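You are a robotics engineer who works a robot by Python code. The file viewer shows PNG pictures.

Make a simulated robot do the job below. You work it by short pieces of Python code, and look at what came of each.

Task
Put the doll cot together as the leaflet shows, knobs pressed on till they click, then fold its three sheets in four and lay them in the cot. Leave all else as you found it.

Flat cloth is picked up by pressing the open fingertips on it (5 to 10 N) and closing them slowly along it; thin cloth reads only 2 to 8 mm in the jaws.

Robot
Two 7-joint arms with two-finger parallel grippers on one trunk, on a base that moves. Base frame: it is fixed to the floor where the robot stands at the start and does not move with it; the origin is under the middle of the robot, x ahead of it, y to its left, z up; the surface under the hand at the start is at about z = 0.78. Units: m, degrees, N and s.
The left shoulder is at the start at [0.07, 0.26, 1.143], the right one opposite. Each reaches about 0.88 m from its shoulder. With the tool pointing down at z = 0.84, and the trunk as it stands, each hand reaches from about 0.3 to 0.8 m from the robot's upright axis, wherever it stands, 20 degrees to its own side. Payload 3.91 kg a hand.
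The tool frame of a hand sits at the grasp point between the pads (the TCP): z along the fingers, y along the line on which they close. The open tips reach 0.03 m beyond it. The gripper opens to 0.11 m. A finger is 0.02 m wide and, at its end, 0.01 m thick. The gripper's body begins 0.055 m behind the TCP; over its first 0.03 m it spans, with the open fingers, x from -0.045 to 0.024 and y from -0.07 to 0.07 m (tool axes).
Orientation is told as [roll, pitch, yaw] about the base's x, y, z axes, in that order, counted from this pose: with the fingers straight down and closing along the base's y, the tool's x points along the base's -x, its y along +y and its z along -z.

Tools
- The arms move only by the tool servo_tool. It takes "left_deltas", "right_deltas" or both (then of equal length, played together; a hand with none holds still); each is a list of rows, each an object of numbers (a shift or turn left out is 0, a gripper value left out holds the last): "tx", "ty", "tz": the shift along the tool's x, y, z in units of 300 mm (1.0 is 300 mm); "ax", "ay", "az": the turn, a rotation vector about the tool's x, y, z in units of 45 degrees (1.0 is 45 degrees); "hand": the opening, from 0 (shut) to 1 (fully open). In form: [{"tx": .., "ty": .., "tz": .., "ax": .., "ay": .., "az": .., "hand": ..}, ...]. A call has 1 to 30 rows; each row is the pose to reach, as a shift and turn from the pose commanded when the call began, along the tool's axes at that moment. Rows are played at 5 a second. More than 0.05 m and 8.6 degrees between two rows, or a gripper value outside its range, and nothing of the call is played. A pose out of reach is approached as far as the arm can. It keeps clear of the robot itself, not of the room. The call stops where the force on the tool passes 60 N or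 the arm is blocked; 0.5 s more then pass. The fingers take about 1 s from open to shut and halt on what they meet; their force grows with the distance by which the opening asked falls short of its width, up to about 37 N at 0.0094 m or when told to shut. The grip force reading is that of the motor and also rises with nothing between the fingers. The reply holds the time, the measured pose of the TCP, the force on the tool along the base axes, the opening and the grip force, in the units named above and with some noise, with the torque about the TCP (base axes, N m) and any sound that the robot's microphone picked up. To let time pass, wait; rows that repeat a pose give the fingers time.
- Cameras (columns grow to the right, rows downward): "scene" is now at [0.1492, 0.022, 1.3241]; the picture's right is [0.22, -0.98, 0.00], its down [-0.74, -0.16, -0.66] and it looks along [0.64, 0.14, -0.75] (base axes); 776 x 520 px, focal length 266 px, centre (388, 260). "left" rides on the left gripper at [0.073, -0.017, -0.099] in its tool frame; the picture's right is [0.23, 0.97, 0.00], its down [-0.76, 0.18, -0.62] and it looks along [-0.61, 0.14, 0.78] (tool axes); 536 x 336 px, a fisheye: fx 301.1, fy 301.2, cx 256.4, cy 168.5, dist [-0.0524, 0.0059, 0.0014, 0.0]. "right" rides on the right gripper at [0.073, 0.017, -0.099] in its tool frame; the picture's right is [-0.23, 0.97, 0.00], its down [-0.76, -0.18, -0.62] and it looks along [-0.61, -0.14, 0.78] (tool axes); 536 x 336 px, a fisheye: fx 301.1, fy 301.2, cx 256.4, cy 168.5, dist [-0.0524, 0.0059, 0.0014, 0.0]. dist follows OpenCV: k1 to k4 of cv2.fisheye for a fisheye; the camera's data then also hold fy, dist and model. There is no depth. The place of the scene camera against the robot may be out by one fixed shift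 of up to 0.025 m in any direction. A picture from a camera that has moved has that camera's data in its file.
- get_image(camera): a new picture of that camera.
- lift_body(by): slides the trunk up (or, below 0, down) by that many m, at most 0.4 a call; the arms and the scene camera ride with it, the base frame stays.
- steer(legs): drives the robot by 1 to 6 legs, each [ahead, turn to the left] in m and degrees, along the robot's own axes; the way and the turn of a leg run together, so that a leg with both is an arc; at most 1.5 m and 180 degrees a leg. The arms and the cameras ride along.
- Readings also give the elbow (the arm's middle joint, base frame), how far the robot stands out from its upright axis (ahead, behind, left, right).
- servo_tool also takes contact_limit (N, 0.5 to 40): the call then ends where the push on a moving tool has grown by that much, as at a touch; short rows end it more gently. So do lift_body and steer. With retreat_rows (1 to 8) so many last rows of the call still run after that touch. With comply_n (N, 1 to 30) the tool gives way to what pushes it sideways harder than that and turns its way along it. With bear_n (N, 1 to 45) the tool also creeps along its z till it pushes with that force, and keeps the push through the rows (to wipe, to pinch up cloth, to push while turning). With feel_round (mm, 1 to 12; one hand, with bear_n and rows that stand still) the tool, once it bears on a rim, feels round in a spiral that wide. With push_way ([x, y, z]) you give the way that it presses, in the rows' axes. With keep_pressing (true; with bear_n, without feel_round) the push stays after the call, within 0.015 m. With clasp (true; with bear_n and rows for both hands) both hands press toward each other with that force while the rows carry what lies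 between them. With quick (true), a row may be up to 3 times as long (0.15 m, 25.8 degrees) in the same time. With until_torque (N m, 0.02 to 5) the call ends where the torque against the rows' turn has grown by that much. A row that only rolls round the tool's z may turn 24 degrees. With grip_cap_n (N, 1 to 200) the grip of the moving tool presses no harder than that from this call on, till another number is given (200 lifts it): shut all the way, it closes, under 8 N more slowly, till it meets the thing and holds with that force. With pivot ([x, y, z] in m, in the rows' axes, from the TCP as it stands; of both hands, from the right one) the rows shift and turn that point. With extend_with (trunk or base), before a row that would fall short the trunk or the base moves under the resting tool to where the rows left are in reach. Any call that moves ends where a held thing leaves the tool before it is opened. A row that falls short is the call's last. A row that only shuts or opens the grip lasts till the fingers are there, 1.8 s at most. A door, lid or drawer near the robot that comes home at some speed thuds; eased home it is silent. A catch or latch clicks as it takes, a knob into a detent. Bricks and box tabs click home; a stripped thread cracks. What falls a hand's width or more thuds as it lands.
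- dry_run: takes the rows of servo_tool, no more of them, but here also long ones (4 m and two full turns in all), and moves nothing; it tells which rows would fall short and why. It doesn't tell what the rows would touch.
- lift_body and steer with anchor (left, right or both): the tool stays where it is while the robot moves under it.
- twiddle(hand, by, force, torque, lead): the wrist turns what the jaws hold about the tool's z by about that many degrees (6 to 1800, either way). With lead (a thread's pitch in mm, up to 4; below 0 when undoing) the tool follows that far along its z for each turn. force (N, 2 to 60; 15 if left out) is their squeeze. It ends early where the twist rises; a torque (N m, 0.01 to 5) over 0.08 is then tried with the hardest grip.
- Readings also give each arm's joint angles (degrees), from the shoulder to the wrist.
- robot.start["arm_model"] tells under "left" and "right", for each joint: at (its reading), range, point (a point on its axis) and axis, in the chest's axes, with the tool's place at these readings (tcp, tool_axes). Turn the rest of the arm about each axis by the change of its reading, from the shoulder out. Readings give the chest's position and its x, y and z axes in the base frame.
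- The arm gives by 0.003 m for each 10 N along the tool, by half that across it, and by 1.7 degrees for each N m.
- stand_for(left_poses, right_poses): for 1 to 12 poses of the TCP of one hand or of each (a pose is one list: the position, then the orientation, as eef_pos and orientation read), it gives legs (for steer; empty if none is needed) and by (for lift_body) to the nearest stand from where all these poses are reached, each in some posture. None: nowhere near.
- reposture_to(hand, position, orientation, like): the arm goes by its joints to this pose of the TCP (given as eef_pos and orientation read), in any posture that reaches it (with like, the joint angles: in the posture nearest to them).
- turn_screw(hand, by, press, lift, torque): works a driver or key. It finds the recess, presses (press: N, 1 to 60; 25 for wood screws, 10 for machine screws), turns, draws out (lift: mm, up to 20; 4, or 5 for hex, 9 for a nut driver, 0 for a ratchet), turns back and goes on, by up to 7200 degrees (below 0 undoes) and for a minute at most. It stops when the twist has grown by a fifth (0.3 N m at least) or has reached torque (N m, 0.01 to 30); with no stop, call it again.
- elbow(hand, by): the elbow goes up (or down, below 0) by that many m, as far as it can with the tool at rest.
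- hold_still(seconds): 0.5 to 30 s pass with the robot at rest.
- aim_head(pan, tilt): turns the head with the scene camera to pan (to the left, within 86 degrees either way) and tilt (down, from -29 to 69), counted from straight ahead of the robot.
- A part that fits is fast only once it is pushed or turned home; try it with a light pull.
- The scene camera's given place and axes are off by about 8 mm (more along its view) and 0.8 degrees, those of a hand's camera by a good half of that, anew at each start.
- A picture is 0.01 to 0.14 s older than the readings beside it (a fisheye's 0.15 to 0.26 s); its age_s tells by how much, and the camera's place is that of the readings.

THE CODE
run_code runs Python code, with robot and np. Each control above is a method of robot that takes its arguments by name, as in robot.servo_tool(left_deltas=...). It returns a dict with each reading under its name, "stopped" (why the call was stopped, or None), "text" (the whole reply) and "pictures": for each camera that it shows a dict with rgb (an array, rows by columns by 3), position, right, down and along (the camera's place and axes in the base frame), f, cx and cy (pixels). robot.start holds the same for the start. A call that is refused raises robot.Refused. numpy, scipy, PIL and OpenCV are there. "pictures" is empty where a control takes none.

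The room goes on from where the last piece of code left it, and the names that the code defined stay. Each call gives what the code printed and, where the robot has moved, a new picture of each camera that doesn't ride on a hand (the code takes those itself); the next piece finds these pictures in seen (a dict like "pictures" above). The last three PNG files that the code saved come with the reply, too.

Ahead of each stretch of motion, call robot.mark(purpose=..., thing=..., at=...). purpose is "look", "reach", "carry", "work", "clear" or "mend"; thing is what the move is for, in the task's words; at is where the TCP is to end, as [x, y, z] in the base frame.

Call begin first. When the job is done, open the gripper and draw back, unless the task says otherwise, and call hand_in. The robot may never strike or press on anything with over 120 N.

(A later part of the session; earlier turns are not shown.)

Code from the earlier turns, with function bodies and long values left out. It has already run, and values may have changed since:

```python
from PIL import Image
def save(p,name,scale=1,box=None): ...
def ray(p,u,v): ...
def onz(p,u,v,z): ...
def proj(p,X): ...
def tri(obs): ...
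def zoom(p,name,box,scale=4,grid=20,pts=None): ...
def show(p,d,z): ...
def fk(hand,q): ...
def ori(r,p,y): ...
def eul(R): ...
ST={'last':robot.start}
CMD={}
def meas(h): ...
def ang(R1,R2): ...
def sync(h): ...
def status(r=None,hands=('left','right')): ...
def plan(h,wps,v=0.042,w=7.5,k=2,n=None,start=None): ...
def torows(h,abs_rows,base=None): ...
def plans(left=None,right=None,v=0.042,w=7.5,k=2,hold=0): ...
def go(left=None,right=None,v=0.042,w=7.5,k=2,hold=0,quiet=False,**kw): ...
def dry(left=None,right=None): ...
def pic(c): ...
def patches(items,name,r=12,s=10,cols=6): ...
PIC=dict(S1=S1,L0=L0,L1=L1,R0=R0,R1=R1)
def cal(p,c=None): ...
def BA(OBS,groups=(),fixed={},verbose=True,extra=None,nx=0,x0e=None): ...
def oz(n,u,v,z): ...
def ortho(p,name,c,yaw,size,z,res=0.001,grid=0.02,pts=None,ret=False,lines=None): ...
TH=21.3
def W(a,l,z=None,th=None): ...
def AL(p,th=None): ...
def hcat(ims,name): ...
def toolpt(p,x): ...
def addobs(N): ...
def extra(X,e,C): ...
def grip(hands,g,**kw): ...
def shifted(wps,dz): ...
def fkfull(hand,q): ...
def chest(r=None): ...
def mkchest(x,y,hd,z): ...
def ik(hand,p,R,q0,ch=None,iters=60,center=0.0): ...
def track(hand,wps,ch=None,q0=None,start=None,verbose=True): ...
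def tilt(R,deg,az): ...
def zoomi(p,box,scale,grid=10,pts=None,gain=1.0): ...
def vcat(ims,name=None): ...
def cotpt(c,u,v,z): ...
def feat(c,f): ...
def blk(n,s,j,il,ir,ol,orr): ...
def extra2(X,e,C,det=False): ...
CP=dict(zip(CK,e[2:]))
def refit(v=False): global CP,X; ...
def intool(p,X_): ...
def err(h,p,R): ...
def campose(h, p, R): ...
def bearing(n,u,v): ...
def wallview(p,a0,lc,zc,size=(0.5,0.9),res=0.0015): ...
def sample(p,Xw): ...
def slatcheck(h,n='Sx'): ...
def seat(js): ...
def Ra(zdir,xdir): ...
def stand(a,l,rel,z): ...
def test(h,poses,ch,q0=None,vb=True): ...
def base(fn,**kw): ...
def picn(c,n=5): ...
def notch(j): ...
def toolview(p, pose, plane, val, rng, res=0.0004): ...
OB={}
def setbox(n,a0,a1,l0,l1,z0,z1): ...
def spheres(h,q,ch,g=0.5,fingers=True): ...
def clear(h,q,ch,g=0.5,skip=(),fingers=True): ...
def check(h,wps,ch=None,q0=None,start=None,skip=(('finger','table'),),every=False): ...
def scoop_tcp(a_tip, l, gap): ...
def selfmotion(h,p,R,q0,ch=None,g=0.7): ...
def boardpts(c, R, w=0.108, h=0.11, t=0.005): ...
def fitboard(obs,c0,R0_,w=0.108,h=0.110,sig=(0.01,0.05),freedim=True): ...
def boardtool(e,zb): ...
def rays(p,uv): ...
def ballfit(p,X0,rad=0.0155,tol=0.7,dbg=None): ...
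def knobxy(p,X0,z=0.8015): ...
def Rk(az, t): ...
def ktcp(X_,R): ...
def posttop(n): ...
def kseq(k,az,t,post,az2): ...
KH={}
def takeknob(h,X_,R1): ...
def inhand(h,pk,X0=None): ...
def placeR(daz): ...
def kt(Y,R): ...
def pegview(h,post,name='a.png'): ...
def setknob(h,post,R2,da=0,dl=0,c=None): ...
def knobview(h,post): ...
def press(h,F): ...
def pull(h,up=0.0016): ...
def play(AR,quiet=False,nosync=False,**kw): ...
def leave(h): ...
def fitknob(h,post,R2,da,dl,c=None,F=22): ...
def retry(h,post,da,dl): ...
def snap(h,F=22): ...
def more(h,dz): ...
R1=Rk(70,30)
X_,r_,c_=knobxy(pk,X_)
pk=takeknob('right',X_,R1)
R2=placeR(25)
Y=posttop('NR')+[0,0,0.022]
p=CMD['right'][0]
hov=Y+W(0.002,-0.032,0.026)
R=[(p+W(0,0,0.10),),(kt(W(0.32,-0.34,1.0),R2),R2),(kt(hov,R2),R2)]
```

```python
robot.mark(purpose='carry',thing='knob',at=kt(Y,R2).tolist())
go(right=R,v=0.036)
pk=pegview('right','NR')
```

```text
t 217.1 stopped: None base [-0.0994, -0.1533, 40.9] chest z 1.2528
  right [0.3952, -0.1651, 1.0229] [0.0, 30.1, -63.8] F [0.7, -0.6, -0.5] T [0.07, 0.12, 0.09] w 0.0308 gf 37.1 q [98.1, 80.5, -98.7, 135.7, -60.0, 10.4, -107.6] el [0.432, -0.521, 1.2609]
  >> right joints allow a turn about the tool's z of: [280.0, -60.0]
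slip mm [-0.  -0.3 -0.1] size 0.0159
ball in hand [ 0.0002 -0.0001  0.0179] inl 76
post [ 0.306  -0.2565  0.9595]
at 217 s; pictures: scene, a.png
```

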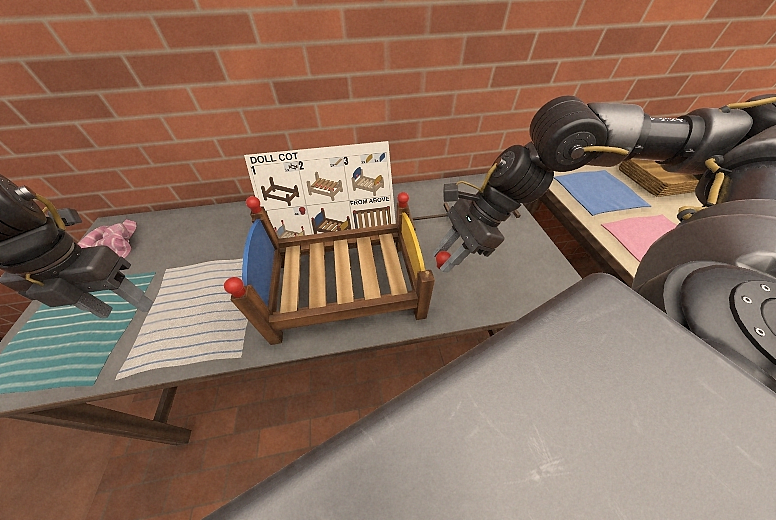

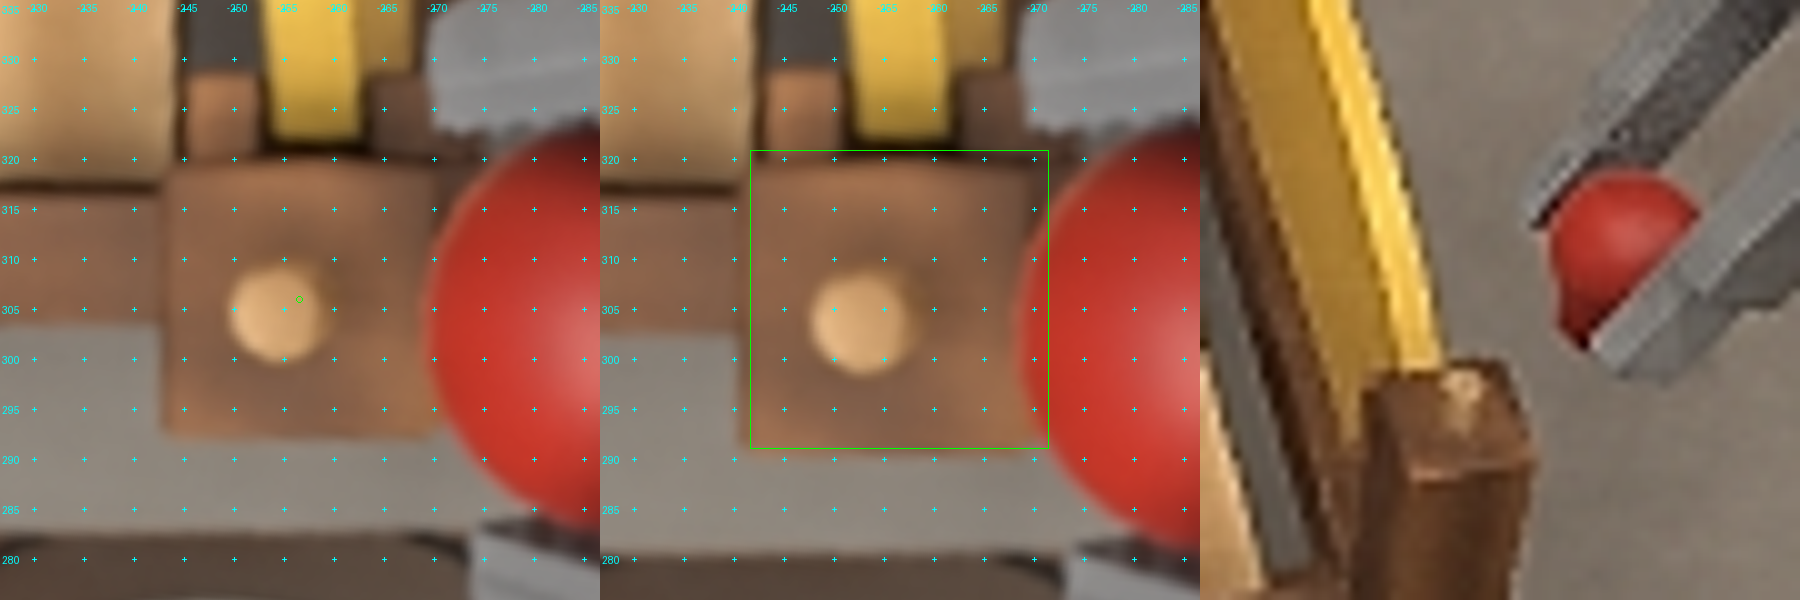

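```python
setknob('right','NR',R2,-0.0007,0.0016,[0.0002,0.0001,0.018]);ok=snap('right',33)
```

```text
right err a,l,z mm [ 0.7  0.3 -0.1] rot [ 0.04 -0.08 -0.05]
t 219.9 stopped: stopped in row 4 (right hand): the force on the tool changed by as much as was asked; the commanded pose now lies on the row's line, as far along as the tool got base [-0.0993, -0.1533, 40.9] chest z 1.2527
  right [0.3808, -0.135, 1.0089] [0.0, 30.1, -63.8] F [0.6, -0.8, -0.1] T [0.07, 0.08, 0.07] w 0.0308 gf 37.3 q [94.6, 74.9, -98.9, 136.6, -56.8, 4.8, -103.3] el [0.453, -0.49, 1.258]
  >> right joints allow a turn about the tool's z of: [270.0, -60.0] | stopped in row 4 (right hand): the force on the tool changed by as much as was asked; the commanded pose now lies on the row's line, as far along as the tool got
right err a,l,z mm [-0.2 -0.  11.9] rot [ 0. -0.  0.]
dF [ 0.2  0.  -0.1]
not over the peg 0.011927576577177135
at 220 s; pictures: scene
```

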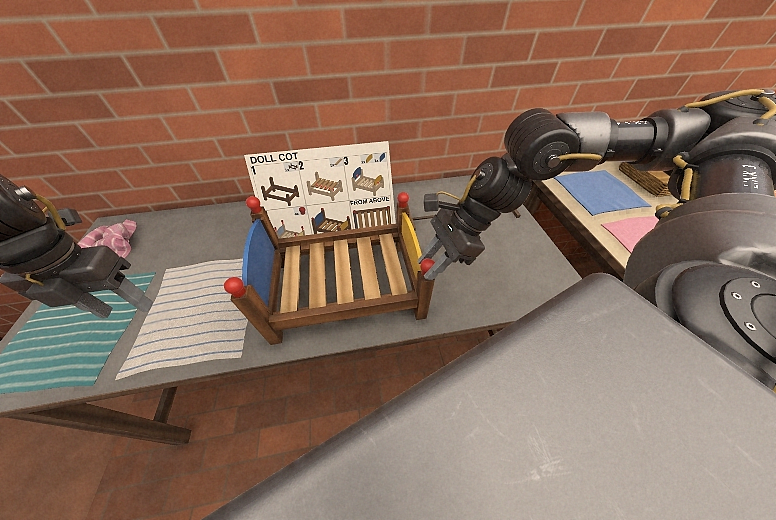

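```python
pk=picn('right',6);T=posttop('NR');e_=-1;s_=-1
sq=[cotpt(CP,s_*CP['Wa']+a*.015,e_*CP['Ll']+b*.015,T[2]) for a,b in((-1,-1),(-1,1),(1,1),(1,-1),(-1,-1))]
im2=ortho(pk,None,T,TH,(0.07,0.07),T[2],res=0.0001,grid=0.005,lines=[sq])
st=[[cotpt(CP,s_*(CP['Wa']-.015-a*.009),e_*CP['Ll']+k*(.0065+b*.008),0.947) for a,b in((0,0),(0,1),(1,1),(1,0),(0,0))] for k in(-1,1)]
im3=ortho(pk,None,T,TH,(0.07,0.07),0.947,res=0.0001,grid=0.005,lines=st)
hcat([im2,im3],'a.png');S=picn('scene',10);u,v=proj(cal(S),T);zoomi(S,(int(u)-18,int(v)-22,int(u)+22,int(v)+14),22,grid=0,pts=[T,T+[0,0,.012],T+[0,0,.034]]).save('s.png')
o,n,al,k=ballfit(pk,meas('right')[0]+meas('right')[1]@KH['c']);print('view',AL(n),'ball by size',AL(o+n*0.016/np.sin(al)),AL(o+n*0.0157/np.sin(al)),'model',AL(meas('right')[0]+meas('right')[1]@KH['c']))
print('knob axis',AL(meas('right')[1]@KH['R'].T@[0,0,1]))
```

```text
view [-0.1016 -0.0392 -0.9941] ball by size [ 0.3046 -0.255   0.9923] [ 0.3048 -0.2549  0.9948] model [ 0.3051 -0.2549  0.9934]
knob axis [-0. -0.  1.]
at 220 s; pictures: a.png, s.png
```

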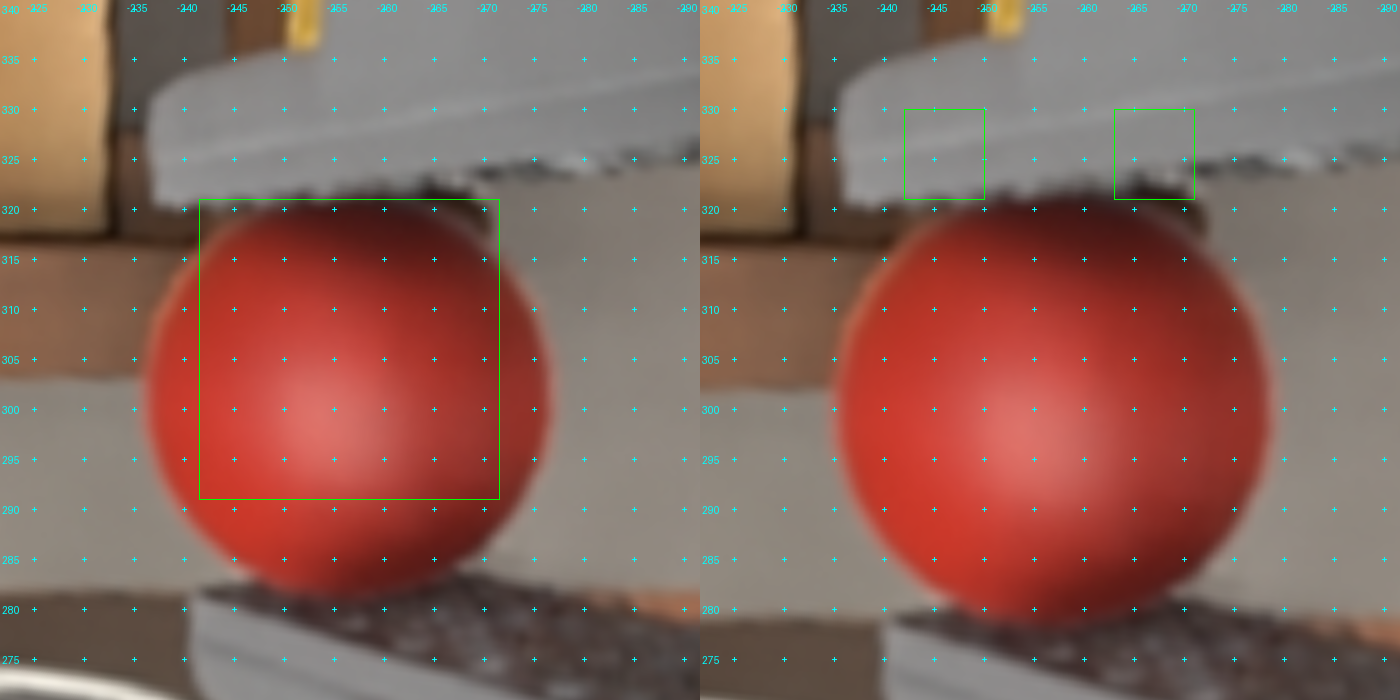

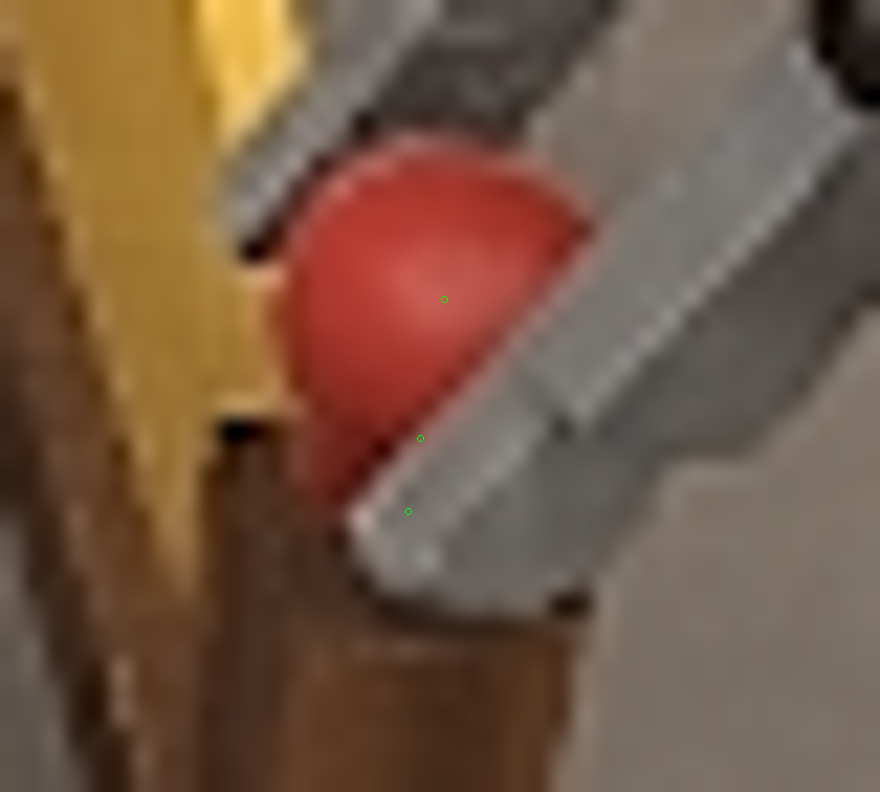

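```python
retry('right','NR',0.0002,0.0009);ok=snap('right',33)
```

```text
right err a,l,z mm [ 0.1  0.2 -0.1] rot [ 0. -0.  0.]
t 222.5 stopped: stopped in row 6 (right hand): the force on the tool changed by as much as was asked; the commanded pose now lies on the row's line, as far along as the tool got base [-0.0993, -0.1533, 40.9] chest z 1.2527
  right [0.3824, -0.1357, 0.9984] [0.1, 30.1, -63.8] F [0.4, -0.8, 0.3] T [0.1, 0.07, 0.06] w 0.0308 gf 36.8 q [92.6, 74.9, -99.2, 135.7, -55.7, 3.6, -105.1] el [0.452, -0.49, 1.254]
  >> right joints allow a turn about the tool's z of: [270.0, -60.0] | stopped in row 6 (right hand): the force on the tool changed by as much as was asked; the commanded pose now lies on the row's line, as far along as the tool got
right err a,l,z mm [ 0.1 -0.6  1.4] rot [ 0.04 -0.08 -0.05]
t 224.1 stopped: None base [-0.0994, -0.1533, 40.9] chest z 1.2529
  right [0.3822, -0.1358, 0.997] [0.0, 30.3, -63.5] F [4.4, -7.6, 22.9] T [0.14, 0.14, 0.09] w 0.0308 gf 36.5 q [92.1, 74.6, -99.2, 135.0, -55.5, 3.8, -105.9] el [0.453, -0.488, 1.253]
  >> right joints allow a turn about the tool's z of: [270.0, -60.0] | heard: snap
right err a,l,z mm [-0.2 -0.   0. ] rot [0.18 0.09 0.3 ]
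dF [ 4.  -6.8 22.9]
t 225.4 stopped: None base [-0.0993, -0.1532, 40.9] chest z 1.2526
  right [0.3822, -0.1357, 0.9971] [-0.2, 29.8, -63.6] F [1.8, -1.3, -5.9] T [0.15, -0.08, 0.02] w 0.0308 gf 36.7 q [92.3, 74.6, -98.9, 135.6, -56.2, 3.8, -105.1] el [0.454, -0.488, 1.253]
  >> right joints allow a turn about the tool's z of: [270.0, -60.0]
pull dF [ 1.4 -0.5 -5.9] rise 9.999999999998899e-05
at 225 s; pictures: scene
```

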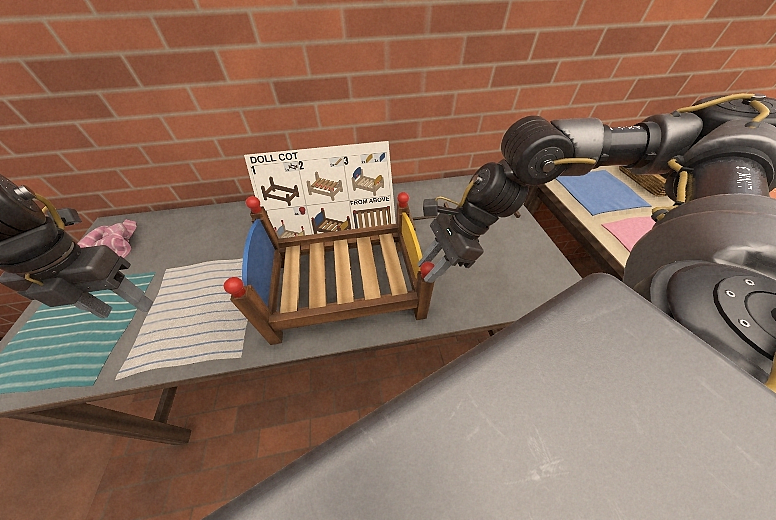

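```python
R=leave('right');OB['NR'][1][2]=0.998
R+=[(W(0.30,-0.27,1.11),ori(0,0,-139),0.5)]
dry(right=R);go(right=R)
PIC['S30']=picn('scene',6)
for nm,n,u,v,z in[('foot near',"S30",188,443,0),('foot near2',"S30",191,430,0),('stretcher',"S30",160,421,0.1),('leg top',"S30",15,415,0.74),('wall corner','S12',252,237,0),('wall floor','S12',75,355,0),('wall floor','S12',160,300,0)]:
    print(nm,AL(oz(n,u,v,z)))
zoom(PIC['S30'],'s.png',(0,180,460,470),3,grid=0)
```

```text
14 rows: every row is in reach
t 230.4 stopped: None base [-0.0993, -0.1533, 40.9] chest z 1.2528
  right [0.3775, -0.1427, 1.112] [-0.4, 0.0, -139.1] F [-0.3, 0.1, -0.1] T [0.0, -0.05, 0.01] w 0.055 gf 0.1 q [138.3, 46.3, -126.3, 140.3, -66.2, 21.1, -2.2] el [0.441, -0.367, 1.449]
  >> right joints allow a turn about the tool's z of: [170.0, -170.0]
foot near [0.2647 0.7578 0.    ]
foot near2 [0.3152 0.759  0.    ]
stretcher [0.3514 0.8418 0.1   ]
leg top [0.2437 0.7181 0.74  ]
wall corner [0.9378 1.7574 0.    ]
wall floor [-0.2023  1.8276  0.    ]
wall floor [0.242  1.7871 0.    ]
at 230 s; pictures: scene, s.png
```

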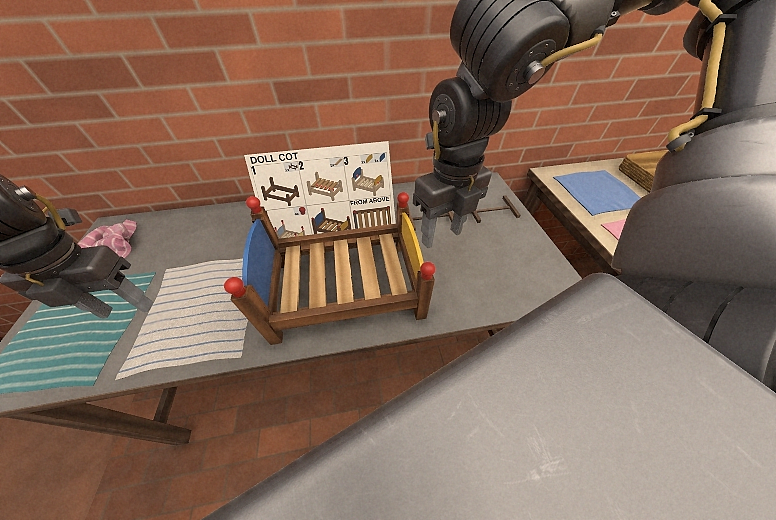

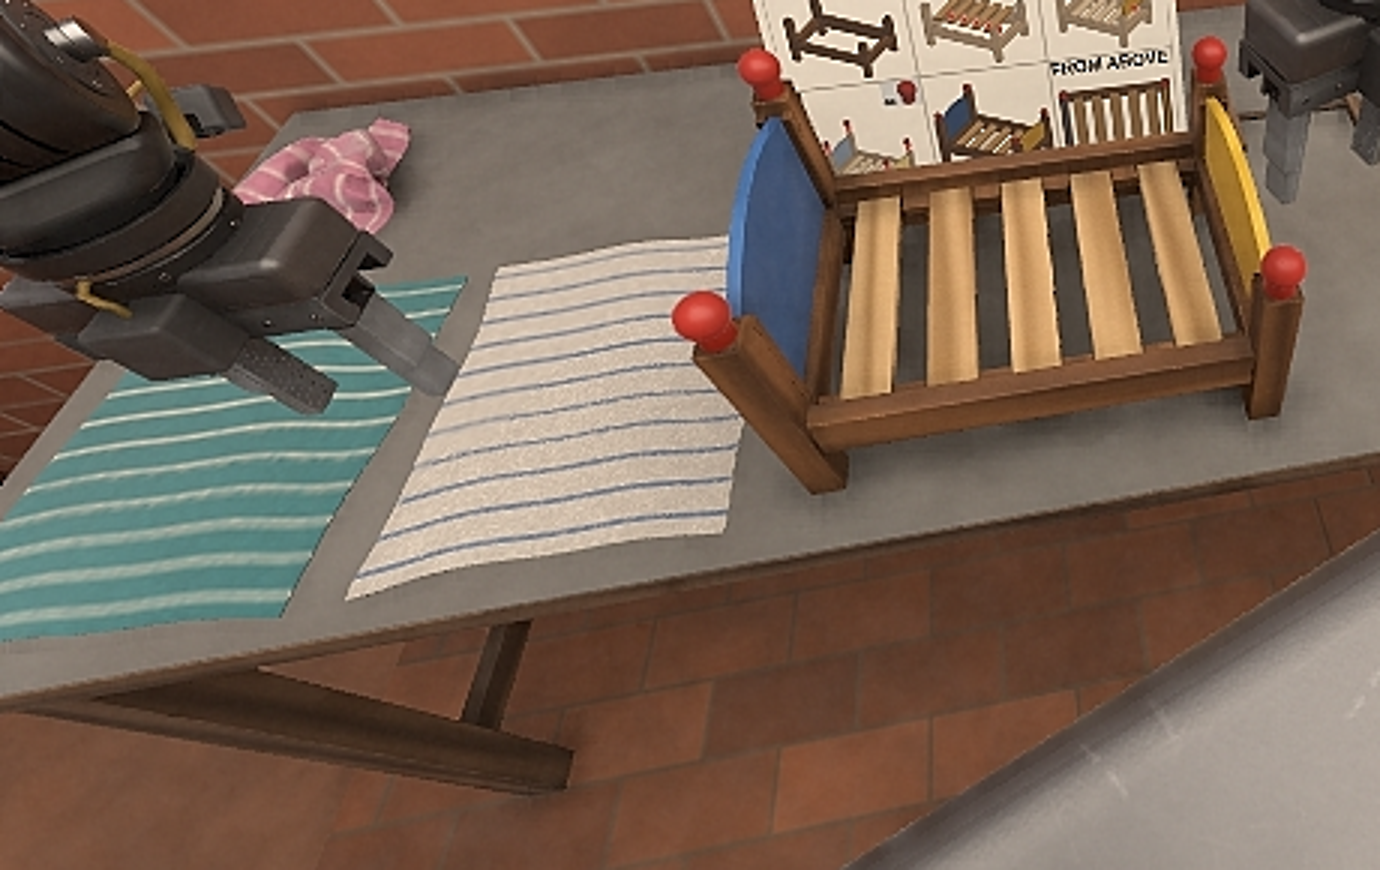

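```python
status()
print(ST['last']['text'][:3000])
```

```text
t 230.4 stopped: None base [-0.0993, -0.1533, 40.9] chest z 1.2528
  left [0.1549, 0.3723, 1.0601] [0.0, -0.2, -158.7] F [-0.2, -0.3, 0.0] T [0.05, -0.03, 0.0] w 0.0546 gf 0.0 q [119.4, 25.6, -125.7, 102.4, -63.1, 21.3, -36.0] el [-0.069, 0.405, 1.41]
  right [0.3775, -0.1427, 1.112] [-0.4, 0.0, -139.1] F [-0.3, 0.1, -0.1] T [0.0, -0.05, 0.01] w 0.055 gf 0.1 q [138.3, 46.3, -126.3, 140.3, -66.2, 21.1, -2.2] el [0.441, -0.367, 1.449]
  >> right joints allow a turn about the tool's z of: [170.0, -170.0]
time_s: 230.4
left_eef_pos: [0.1549, 0.3723, 1.0601]
left_orientation: [0.0, -0.2, -158.7]
left_wrist_force: [-0.2, -0.3, 0.0]
left_ft_torque: [0.05, -0.03, 0.0]
left_width: 0.0546
left_grasp_force: 0.0
left_joint angles: [119.4, 25.6, -125.7, 102.4, -63.1, 21.3, -36.0]
left_elbow: [-0.069, 0.405, 1.41]
right_eef_pos: [0.3775, -0.1427, 1.112]
right_orientation: [-0.4, 0.0, -139.1]
right_wrist_force: [-0.3, 0.1, -0.1]
right_ft_torque: [0.0, -0.05, 0.01]
right_width: 0.055
right_grasp_force: 0.1
right_joint angles: [138.3, 46.3, -126.3, 140.3, -66.2, 21.1, -2.2]
right_elbow: [0.441, -0.367, 1.449]
right joints allow a turn about the tool's z of: [170.0, -170.0]
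trunk travel left (down, up): [-0.763, 0.177]
robot x, y, heading: [-0.0993, -0.1533, 40.9]
stands out: [0.64, 0.28, 0.48, 0.6]
chest position: [-0.1004, -0.1509, 1.2528]
chest axes: [[0.7582, 0.652, 0.0], [-0.652, 0.7582, 0.0001], [0.0001, -0.0001, 1.0]]
head pan, tilt: [-29.9, 50.0]
at 230 s; pictures: none, as the robot has not moved
```

```python
print(OB)
print(list(PIC.keys()))
p=picn('scene',5); PIC['pre_drive']=p
Image.fromarray(p['rgb']).resize((1552,1040),Image.LANCZOS).save('a.png')
```

```text
{'table': (array([ 0.24 , -0.765,  0.74 ]), array([0.915 , 0.81  , 0.7795])), 'wall': (array([ 0.927, -2.   ,  0.   ]), array([1.2, 2. , 3. ])), 'NL': (array([0.291, 0.108, 0.78 ]), array([0.321, 0.138, 1.038])), 'FL': (array([0.541, 0.108, 0.78 ]), array([0.571, 0.138, 1.038])), 'NR': (array([ 0.291, -0.271,  0.78 ]), array([ 0.321, -0.241,  0.998])), 'FR': (array([ 0.541, -0.271,  0.78 ]), array([ 0.571, -0.241,  0.998])), 'cot': (array([ 0.295, -0.271,  0.78 ]), array([0.567, 0.138, 0.881])), 'leaf0': (array([ 0.61 , -0.254,  0.78 ]), array([0.8  , 0.168, 0.824])), 'leaf1': (array([ 0.6343, -0.254 ,  0.78  ]), array([0.8  , 0.168, 0.868])), 'leaf2': (array([ 0.6586, -0.254 ,  0.78  ]), array([0.8  , 0.168, 0.912])), 'leaf3': (array([ 0.6829, -0.254 ,  0.78  ]), array([0.8  , 0.168, 0.956])), 'leaf4': (array([ 0.7072, -0.254 ,  0.78  ]), array([0.8  , 0.168, 1.   ])), 'leaf5': (array([ 0.7315, -0.254 ,  0.78  ]), array([0.8  , 0.168, 1.044])), 'blue': (array([0.32 , 0.118, 0.88 ]), array([0.54 , 0.128, 1.01 ])), 'yellow': (array([ 0.32 , -0.261,  0.88 ]), array([ 0.54 , -0.251,  0.97 ]))}
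['S1', 'L0', 'L1', 'R0', 'R1', 'L2', 'R2', 'S2', 'L3', 'R3', 'L4', 'S3', 'S4', 'L5', 'R5', 'S5', 'S6', 'L6', 'R6', 'S7', 'L7', 'R7', 'L8', 'S8', 'L9', 'S9', 'Sx', 'L10', 'S10', 'L11', 'S11', 'R12', 'S12', 'R13', 'R14', 'S14', 'S15', 'L15', 'R16', 'S16', 'R17', 'R18', 'S18', 'R19', 'S19', 'R20', 'L20', 'S20', 'S21', 'L21', 'R22', 'L22', 'S22', 'R23', 'S23', 'R24', 'S24', 'R25', 'L25', 'S25', 'L26', 'S26', 'R26', 'L27', 'S27', 'R27', 'R28', 'pk', 'S30']
at 230 s; pictures: a.png
```

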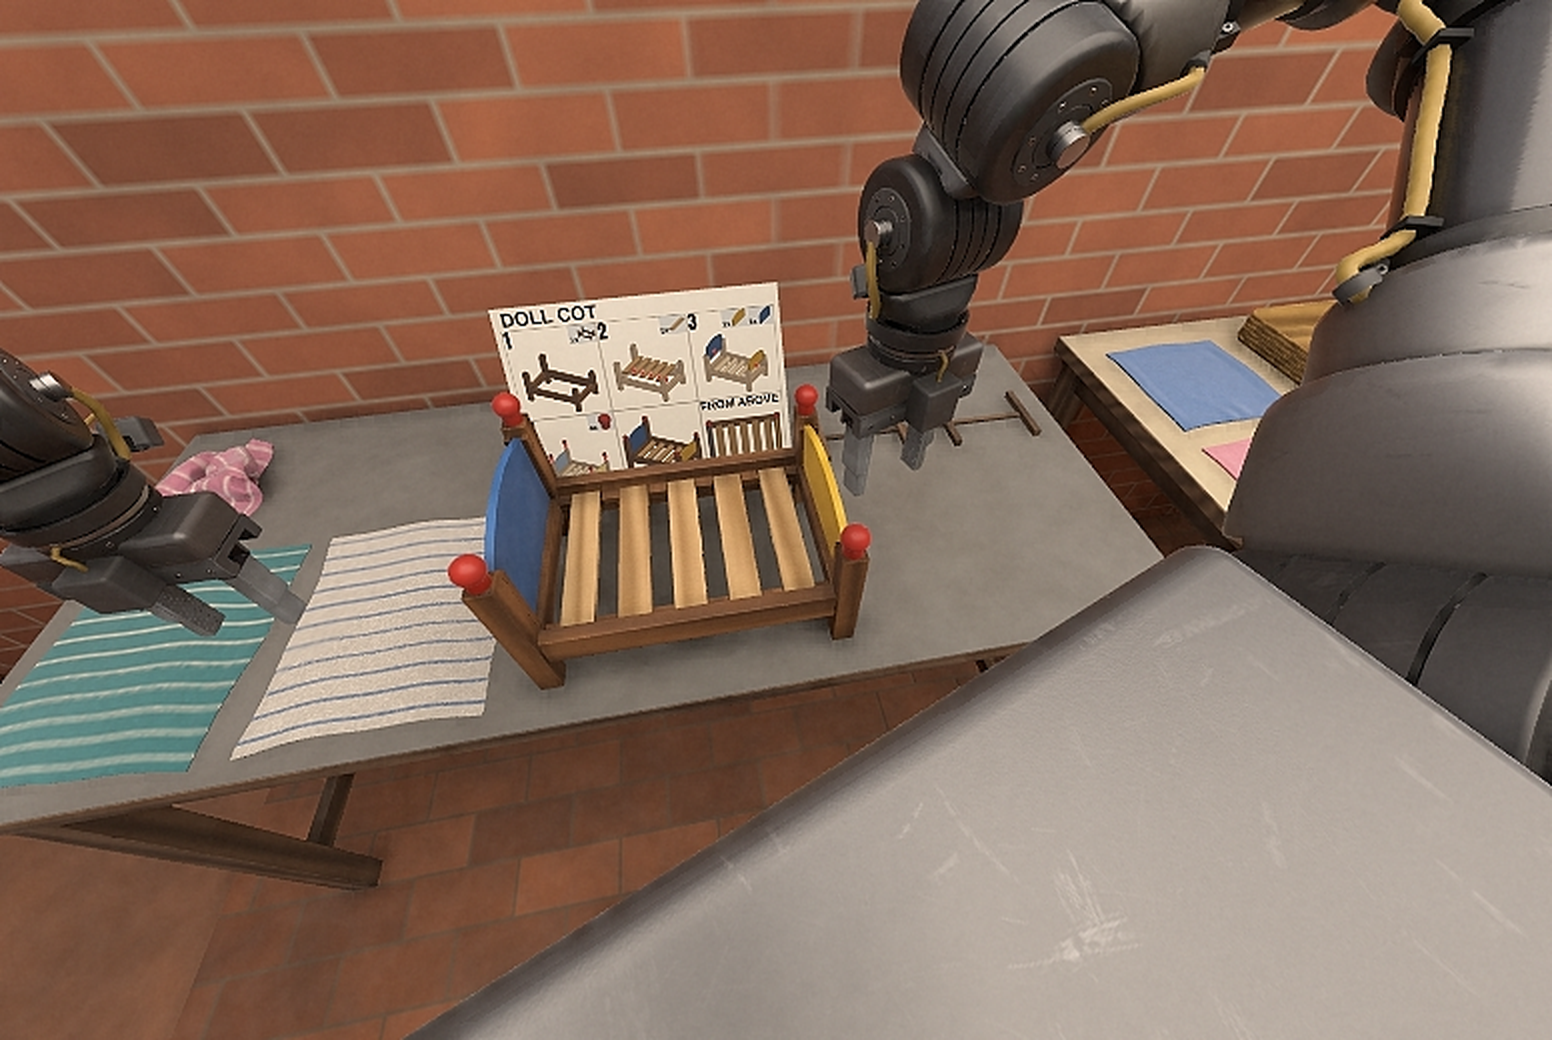

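```python
AM=robot.start['arm_model']
print(AM['left']['range']); print(np.array(AM['left']['point']).round(3), AM['left']['tcp'])
def Rf(cam_az,lean_az=0,lean=0):
    """tool down, camera toward table azimuth cam_az; hand body leans toward table azimuth lean_az by lean deg"""
    R=Ra((0,0,-1),(np.cos(np.radians(cam_az)),np.sin(np.radians(cam_az)),0))
    return tilt(R,lean,TH+lean_az+180)
ortho(PIC['S1'],'b.png',W(0.55,0.5),TH,(0.8,0.8),0.782,res=0.001,grid=0.05)
```

```text
[[-66.0, 170.0], [-23.0, 147.0], [-147.0, 147.0], [2.0, 144.0], [-84.0, 84.0], [-115.0, 115.0], [-172.0, 172.0]]
[[ 0.07   0.188  0.   ]
 [ 0.07   0.26   0.   ]
 [ 0.144  0.332  0.047]
 [ 0.34   0.479  0.154]
 [ 0.475  0.293  0.109]
 [ 0.5    0.304  0.037]
 [ 0.5    0.304 -0.018]] [0.5004, 0.3043, -0.1531]
at 230 s; pictures: b.png
```

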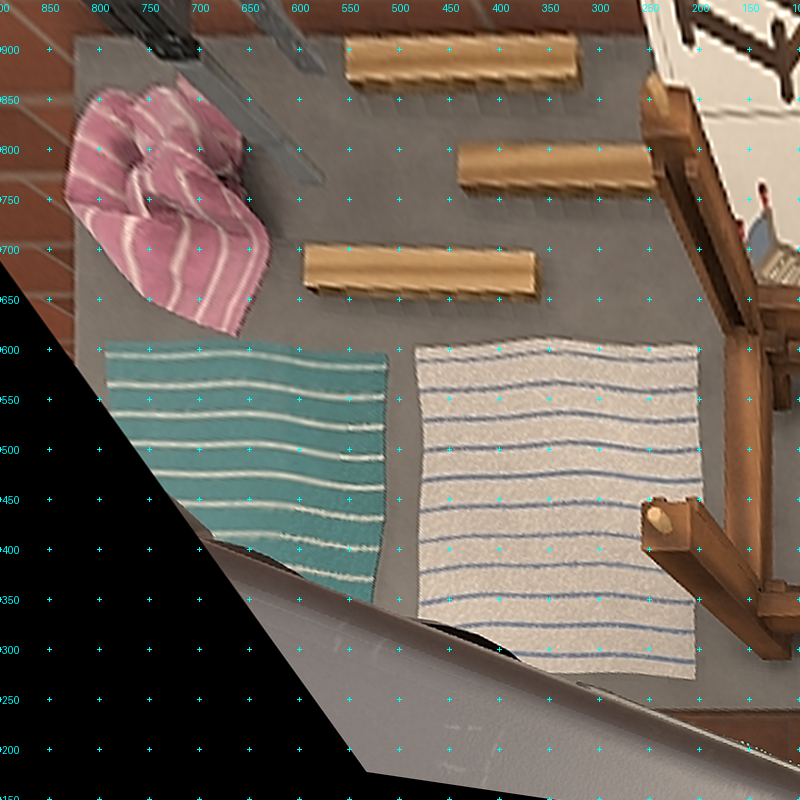

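```python
def T3(a,l,z): return np.array([*W(a,l),z])
def foldposes(l,cam,lean=30):
    return [('pre',T3(0.58,l,0.87),Rf(cam)),('pinch',T3(0.58,l,0.811),Rf(cam)),('top',T3(0.44,l,0.94),Rf(cam,180,lean/2)),('end',T3(0.28,l,0.82),Rf(cam,180,lean))]
def f2(l0,l1):
    return [('pre2',T3(0.36,l0,0.87),Rf(0)),('pinch2',T3(0.36,l0,0.811),Rf(0)),('top2',T3(0.36,(l0+l1)/2,0.93),Rf(0,90,15)),('end2',T3(0.36,l1,0.825),Rf(0,90,30))]
for st in [(0.0,0.42,0,1.25),(-0.02,0.45,0,1.2),(0.02,0.45,0,1.28)]:
    ch=stand(*st); print('==',st)
    for h,poses in [('right',foldposes(0.225,90)),('left',foldposes(0.467,90)),('right',foldposes(0.534,90)),('right',foldposes(0.534,-90)),('left',foldposes(0.77,90)),('left',f2(0.225,0.48)),('left',f2(0.534,0.78)),
                    ('right',[('sp',T3(0.36,0.665,0.811),Rf(0)),('up',T3(0.36,0.4,1.2),Rf(0)),('over',T3(0.45,-0.15,1.2),Rf(-90)),('touch',T3(0.52,-0.15,1.02),Rf(-90)),('lay',T3(0.36,-0.15,0.9),Rf(-90,180,30))])]:
        q,res=test(h,poses,ch,vb=False); print(h,poses[0][0],AL(poses[0][1]).round(2),[(round(a,3),round(b,3)) for a,b in res],q.round())
```

```text
== (0.0, 0.42, 0, 1.25)
right pre [0.58 0.22 0.87] [(np.float64(0.0), np.float64(0.0)), (np.float64(0.0), np.float64(0.0)), (np.float64(0.0), np.float64(0.0)), (np.float64(0.062), np.float64(0.062))] [  77.    1. -146.  138.  -83.  -66.  -29.]
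left pre [0.58 0.47 0.87] [(np.float64(0.0), np.float64(0.0)), (np.float64(0.0), np.float64(0.0)), (np.float64(0.0), np.float64(0.0)), (np.float64(0.051), np.float64(0.051))] [  80.  -22. -137.  126.  -83.  -45.  158.]
right pre [0.58 0.53 0.87] [(np.float64(0.037), np.float64(0.037)), (np.float64(0.049), np.float64(0.049)), (np.float64(0.003), np.float64(0.0)), (np.float64(0.084), np.float64(0.084))] [  68.  -22. -117.  101.  -83.  -46.  -54.]
right pre [0.58 0.53 0.87] [(np.float64(0.038), np.float64(0.038)), (np.float64(0.049), np.float64(0.049)), (np.float64(0.003), np.float64(0.0)), (np.float64(0.084), np.float64(0.084))] [  68.  -22. -117.  101.  -83.  -46.  126.]
left pre [0.58 0.77 0.87] [(np.float64(0.0), np.float64(0.0)), (np.float64(0.0), np.float64(0.0)), (np.float64(0.0), np.float64(0.0)), (np.float64(0.0), np.float64(0.0))] [ -4.  71. -65. 140.  23. -63. -28.]
left pre2 [0.36 0.23 0.87] [(np.float64(0.05), np.float64(0.05)), (np.float64(0.047), np.float64(0.047)), (np.float64(0.0), np.float64(0.0)), (np.float64(0.0), np.float64(0.0))] [  65.   31. -101.  119.  -46.  -25.  -19.]
left pre2 [0.36 0.53 0.87] [(np.float64(0.0), np.float64(0.0)), (np.float64(0.0), np.float64(0.0)), (np.float64(0.0), np.float64(0.0)), (np.float64(0.0), np.float64(0.0))] [  68.   72. -105.  112.  -41.    6.  -57.]
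right sp [0.36 0.66 0.81] [(np.float64(0.104), np.float64(0.104)), (np.float64(0.061), np.float64(0.0)), (np.float64(0.054), np.float64(0.054)), (np.float64(0.0), np.float64(0.0)), (np.float64(0.0), np.float64(0.0))] [  97.  102. -124.  118.  -36.  -18.    5.]
== (-0.02, 0.45, 0, 1.2)
right pre [0.58 0.22 0.87] [(np.float64(0.0), np.float64(0.0)), (np.float64(0.0), np.float64(0.0)), (np.float64(0.0), np.float64(0.0)), (np.float64(0.064), np.float64(0.064))] [  84.    5. -146.  143.  -83.  -65.  -30.]
left pre [0.58 0.47 0.87] [(np.float64(0.0), np.float64(0.0)), (np.float64(0.0), np.float64(0.0)), (np.float64(0.0), np.float64(0.0)), (np.float64(0.049), np.float64(0.049))] [  89.  -22. -127.  129.  -83.  -37.  155.]
right pre [0.58 0.53 0.87] [(np.float64(0.021), np.float64(0.021)), (np.float64(0.032), np.float64(0.032)), (np.float64(0.0), np.float64(0.0)), (np.float64(0.074), np.float64(0.074))] [  83.  -22. -116.  113.  -83.  -35.  -43.]
right pre [0.58 0.53 0.87] [(np.float64(0.021), np.float64(0.021)), (np.float64(0.032), np.float64(0.032)), (np.float64(0.0), np.float64(0.0)), (np.float64(0.074), np.float64(0.074))] [  83.  -22. -116.  113.  -83.  -35.  137.]
left pre [0.58 0.77 0.87] [(np.float64(0.0), np.float64(0.0)), (np.float64(0.0), np.float64(0.0)), (np.float64(0.0), np.float64(0.0)), (np.float64(0.026), np.float64(0.026))] [  56.   70. -117.  143.    0.  -70.    9.]
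left pre2 [0.36 0.23 0.87] [(np.float64(0.077), np.float64(0.077)), (np.float64(0.076), np.float64(0.076)), (np.float64(0.016), np.float64(0.0)), (np.float64(0.0), np.float64(0.0))] [  73.   25. -100.  120.  -50.  -21.   -8.]
left pre2 [0.36 0.53 0.87] [(np.float64(0.0), np.float64(0.0)), (np.float64(0.0), np.float64(0.0)), (np.float64(0.0), np.float64(0.0)), (np.float64(0.0), np.float64(0.0))] [  77.   70. -106.  117.  -46.    5.  -47.]
right sp [0.36 0.66 0.81] [(np.float64(0.067), np.float64(0.067)), (np.float64(0.033), np.float64(0.0)), (np.float64(0.086), np.float64(0.086)), (np.float64(0.035), np.float64(0.0)), (np.float64(0.0), np.float64(0.0))] [ 110.  103. -120.  114.  -53.  -13.    5.]
== (0.02, 0.45, 0, 1.28)
right pre [0.58 0.22 0.87] [(np.float64(0.0), np.float64(0.0)), (np.float64(0.0), np.float64(0.0)), (np.float64(0.0), np.float64(0.0)), (np.float64(0.016), np.float64(0.0))] [  62.   31. -143.  138.  -14.  -94. -123.]
left pre [0.58 0.47 0.87] [(np.float64(0.0), np.float64(0.0)), (np.float64(0.0), np.float64(0.0)), (np.float64(0.0), np.float64(0.0)), (np.float64(0.06), np.float64(0.06))] [  72.  -22. -136.  118.  -83.  -48.  151.]
right pre [0.58 0.53 0.87] [(np.float64(0.01), np.float64(0.01)), (np.float64(0.024), np.float64(0.024)), (np.float64(0.0), np.float64(0.0)), (np.float64(0.077), np.float64(0.077))] [  65.  -22. -123.  102.  -83.  -50.  -49.]
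right pre [0.58 0.53 0.87] [(np.float64(0.01), np.float64(0.01)), (np.float64(0.024), np.float64(0.024)), (np.float64(0.0), np.float64(0.0)), (np.float64(0.077), np.float64(0.077))] [  65.  -22. -123.  102.  -83.  -50.  131.]
left pre [0.58 0.77 0.87] [(np.float64(0.0), np.float64(0.0)), (np.float64(0.0), np.float64(0.0)), (np.float64(0.0), np.float64(0.0)), (np.float64(0.0), np.float64(0.0))] [  58.   41. -131.  138.  -83.  -92.  113.]
left pre2 [0.36 0.23 0.87] [(np.float64(0.077), np.float64(0.077)), (np.float64(0.079), np.float64(0.079)), (np.float64(0.016), np.float64(0.0)), (np.float64(0.0), np.float64(0.0))] [  59.   26. -101.  115.  -45.  -30.  -21.]
left pre2 [0.36 0.53 0.87] [(np.float64(0.0), np.float64(0.0)), (np.float64(0.0), np.float64(0.0)), (np.float64(0.0), np.float64(0.0)), (np.float64(0.0), np.float64(0.0))] [  61.   69. -104.  113.  -36.   -0.  -56.]
right sp [0.36 0.66 0.81] [(np.float64(0.064), np.float64(0.064)), (np.float64(0.035), np.float64(0.0)), (np.float64(0.063), np.float64(0.063)), (np.float64(0.002), np.float64(0.0)), (np.float64(0.0), np.float64(0.0))] [  91.  102. -127.  112.  -26.  -14.   -1.]
at 230 s; pictures: none, as the robot has not moved
```

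```python
import time
t0=time.time()
def run(h,poses,ch,q0):
    q=np.array(q0,float);worst=0;prev=None;out=[]
    for nm,p,R in poses:
        if prev is None:
            q,e,a,el=ik(h,p,R,q,ch,iters=60,center=0.06);w_=e+a*.004
        else:
            w_=0
            for pp,RR_,g in plan(h,[(p,R)],start=prev,v=0.07,w=14,k=0):
                q,e,a,el=ik(h,pp,RR_,q,ch,iters=18,center=0.06);w_=max(w_,e+a*.004)
        prev=(p,R,1);out.append(int(round(w_*1000)))
    return out,q
QL=[100,35,-120,90,-50,10,40];QR=[100,35,-120,90,-50,10,-60]
for a0 in(-0.12,-0.08,-0.04,0.0):
  for z in(1.15,1.25,1.33):
    ch=stand(a0,0.35,0,z);s=''
    for lean in(15,30):
        for h,l,q0 in(('right',0.225,QR),('left',0.467,QL)):
            o,q=run(h,foldposes(l,90,lean),ch,q0);s+=f' {h[0]}{lean}:{o}'
    print(a0,z,s)
print(time.time()-t0)
```

```text
-0.12 1.15  r15:[2, 7, 0, 0] l15:[3, 8, 0, 0] r30:[2, 7, 0, 0] l30:[3, 8, 0, 0]
-0.12 1.25  r15:[18, 34, 137, 266] l15:[20, 36, 134, 263] r30:[18, 34, 163, 272] l30:[20, 36, 160, 269]
-0.12 1.33  r15:[42, 66, 114, 230] l15:[44, 68, 112, 227] r30:[42, 66, 144, 283] l30:[44, 68, 142, 281]
-0.08 1.15  r15:[0, 0, 0, 0] l15:[0, 0, 0, 0] r30:[0, 0, 0, 6] l30:[0, 0, 0, 2]
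-0.08 1.25  r15:[0, 0, 0, 0] l15:[0, 0, 0, 0] r30:[0, 0, 0, 0] l30:[0, 0, 0, 0]
-0.08 1.33  r15:[0, 26, 0, 0] l15:[1, 27, 0, 0] r30:[0, 26, 0, 0] l30:[1, 27, 0, 0]
-0.04 1.15  r15:[0, 0, 0, 5] l15:[0, 0, 0, 1] r30:[0, 0, 0, 50] l30:[0, 0, 0, 51]
-0.04 1.25  r15:[0, 0, 0, 0] l15:[0, 0, 0, 0] r30:[0, 0, 0, 26] l30:[0, 0, 0, 29]
-0.04 1.33  r15:[0, 0, 0, 0] l15:[0, 0, 0, 0] r30:[0, 0, 0, 7] l30:[0, 0, 0, 7]
0.0 1.15  r15:[0, 0, 0, 38] l15:[0, 0, 0, 34] r30:[0, 0, 0, 76] l30:[0, 0, 0, 73]
0.0 1.25  r15:[0, 0, 0, 0] l15:[0, 0, 0, 0] r30:[0, 0, 0, 47] l30:[0, 0, 0, 47]
0.0 1.33  r15:[0, 0, 0, 0] l15:[0, 0, 0, 0] r30:[0, 0, 0, 68] l30:[0, 0, 0, 86]
3.7166225910186768
at 230 s; pictures: none, as the robot has not moved
```

```python
def basepose():
    x,y,hd=ST['last']['robot x, y, heading']; q=AL(np.array([x,y,0.])); return np.array([q[0],q[1],hd-TH])
def legs_to(a,l,rel,back=False):
    b=basepose(); d=np.array([a-b[0],l-b[1]]); hd=np.degrees(np.arctan2(d[1],d[0])); L=np.linalg.norm(d)
    if back: hd=(hd+360)%360-180; L=-L
    return [[0,round(float(hd-b[2]),1)],[round(float(L),3),0],[0,round(float(rel-hd),1)]]
lg=legs_to(-0.08,0.35,0); print(basepose(),lg)
robot.mark(purpose='reach',thing='white striped sheet',at=[float(x) for x in T3(0.456,0.58,1.06)])
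base('steer',legs=lg)
base('aim_head',pan=8,tilt=50)
print(basepose(),AL(meas('left')[0]),AL(meas('right')[0]))
PIC['C0']=picn('scene',6)
Image.fromarray(PIC['C0']['rgb']).resize((1552,1040),Image.LANCZOS).save('a.png')
ortho(PIC['C0'],'b.png',W(0.57,0.48),TH,(0.75,0.8),0.782,res=0.0008,grid=0.05)
```

```text
[-0.1482 -0.1068 19.6   ] [[0, 61.9], [0.462, 0], [0, -81.5]]
t 239.6 stopped: None base [-0.2057, 0.3119, 20.8] chest z 1.2528
  left [0.2145, 0.7135, 1.0601] [0.0, -0.2, -178.8] F [0.0, -0.2, -0.1] T [0.04, -0.01, 0.0] w 0.0546 gf 0.0 q [119.3, 25.7, -125.6, 102.4, -63.2, 21.2, -36.0] el [0.015, 0.821, 1.41]
  right [0.2473, 0.1534, 1.1122] [-0.4, 0.0, -159.1] F [-0.1, -0.3, -0.3] T [0.05, -0.03, 0.01] w 0.055 gf 0.1 q [138.2, 46.4, -126.2, 140.2, -66.3, 21.2, -2.4] el [0.23, -0.08, 1.449]
t 241.0 stopped: None base [-0.2057, 0.3119, 20.8] chest z 1.2528
  left [0.2146, 0.713, 1.0602] [0.0, -0.2, -178.8] F [-0.3, -0.2, -0.2] T [0.03, -0.06, 0.0] w 0.0546 gf 0.0 q [119.3, 25.7, -125.6, 102.4, -63.2, 21.2, -36.0] el [0.015, 0.821, 1.41]
  right [0.2477, 0.1529, 1.1119] [-0.4, 0.0, -159.1] F [-0.1, 0.0, -0.2] T [0.01, -0.02, 0.0] w 0.055 gf 0.0 q [138.2, 46.4, -126.3, 140.2, -66.3, 21.2, -2.4] el [0.23, -0.079, 1.449]
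[-0.0784  0.3653 -0.5   ] [0.4589 0.5863 1.0602] [0.2863 0.0525 1.1119]
at 241 s; pictures: scene, a.png, b.png
```

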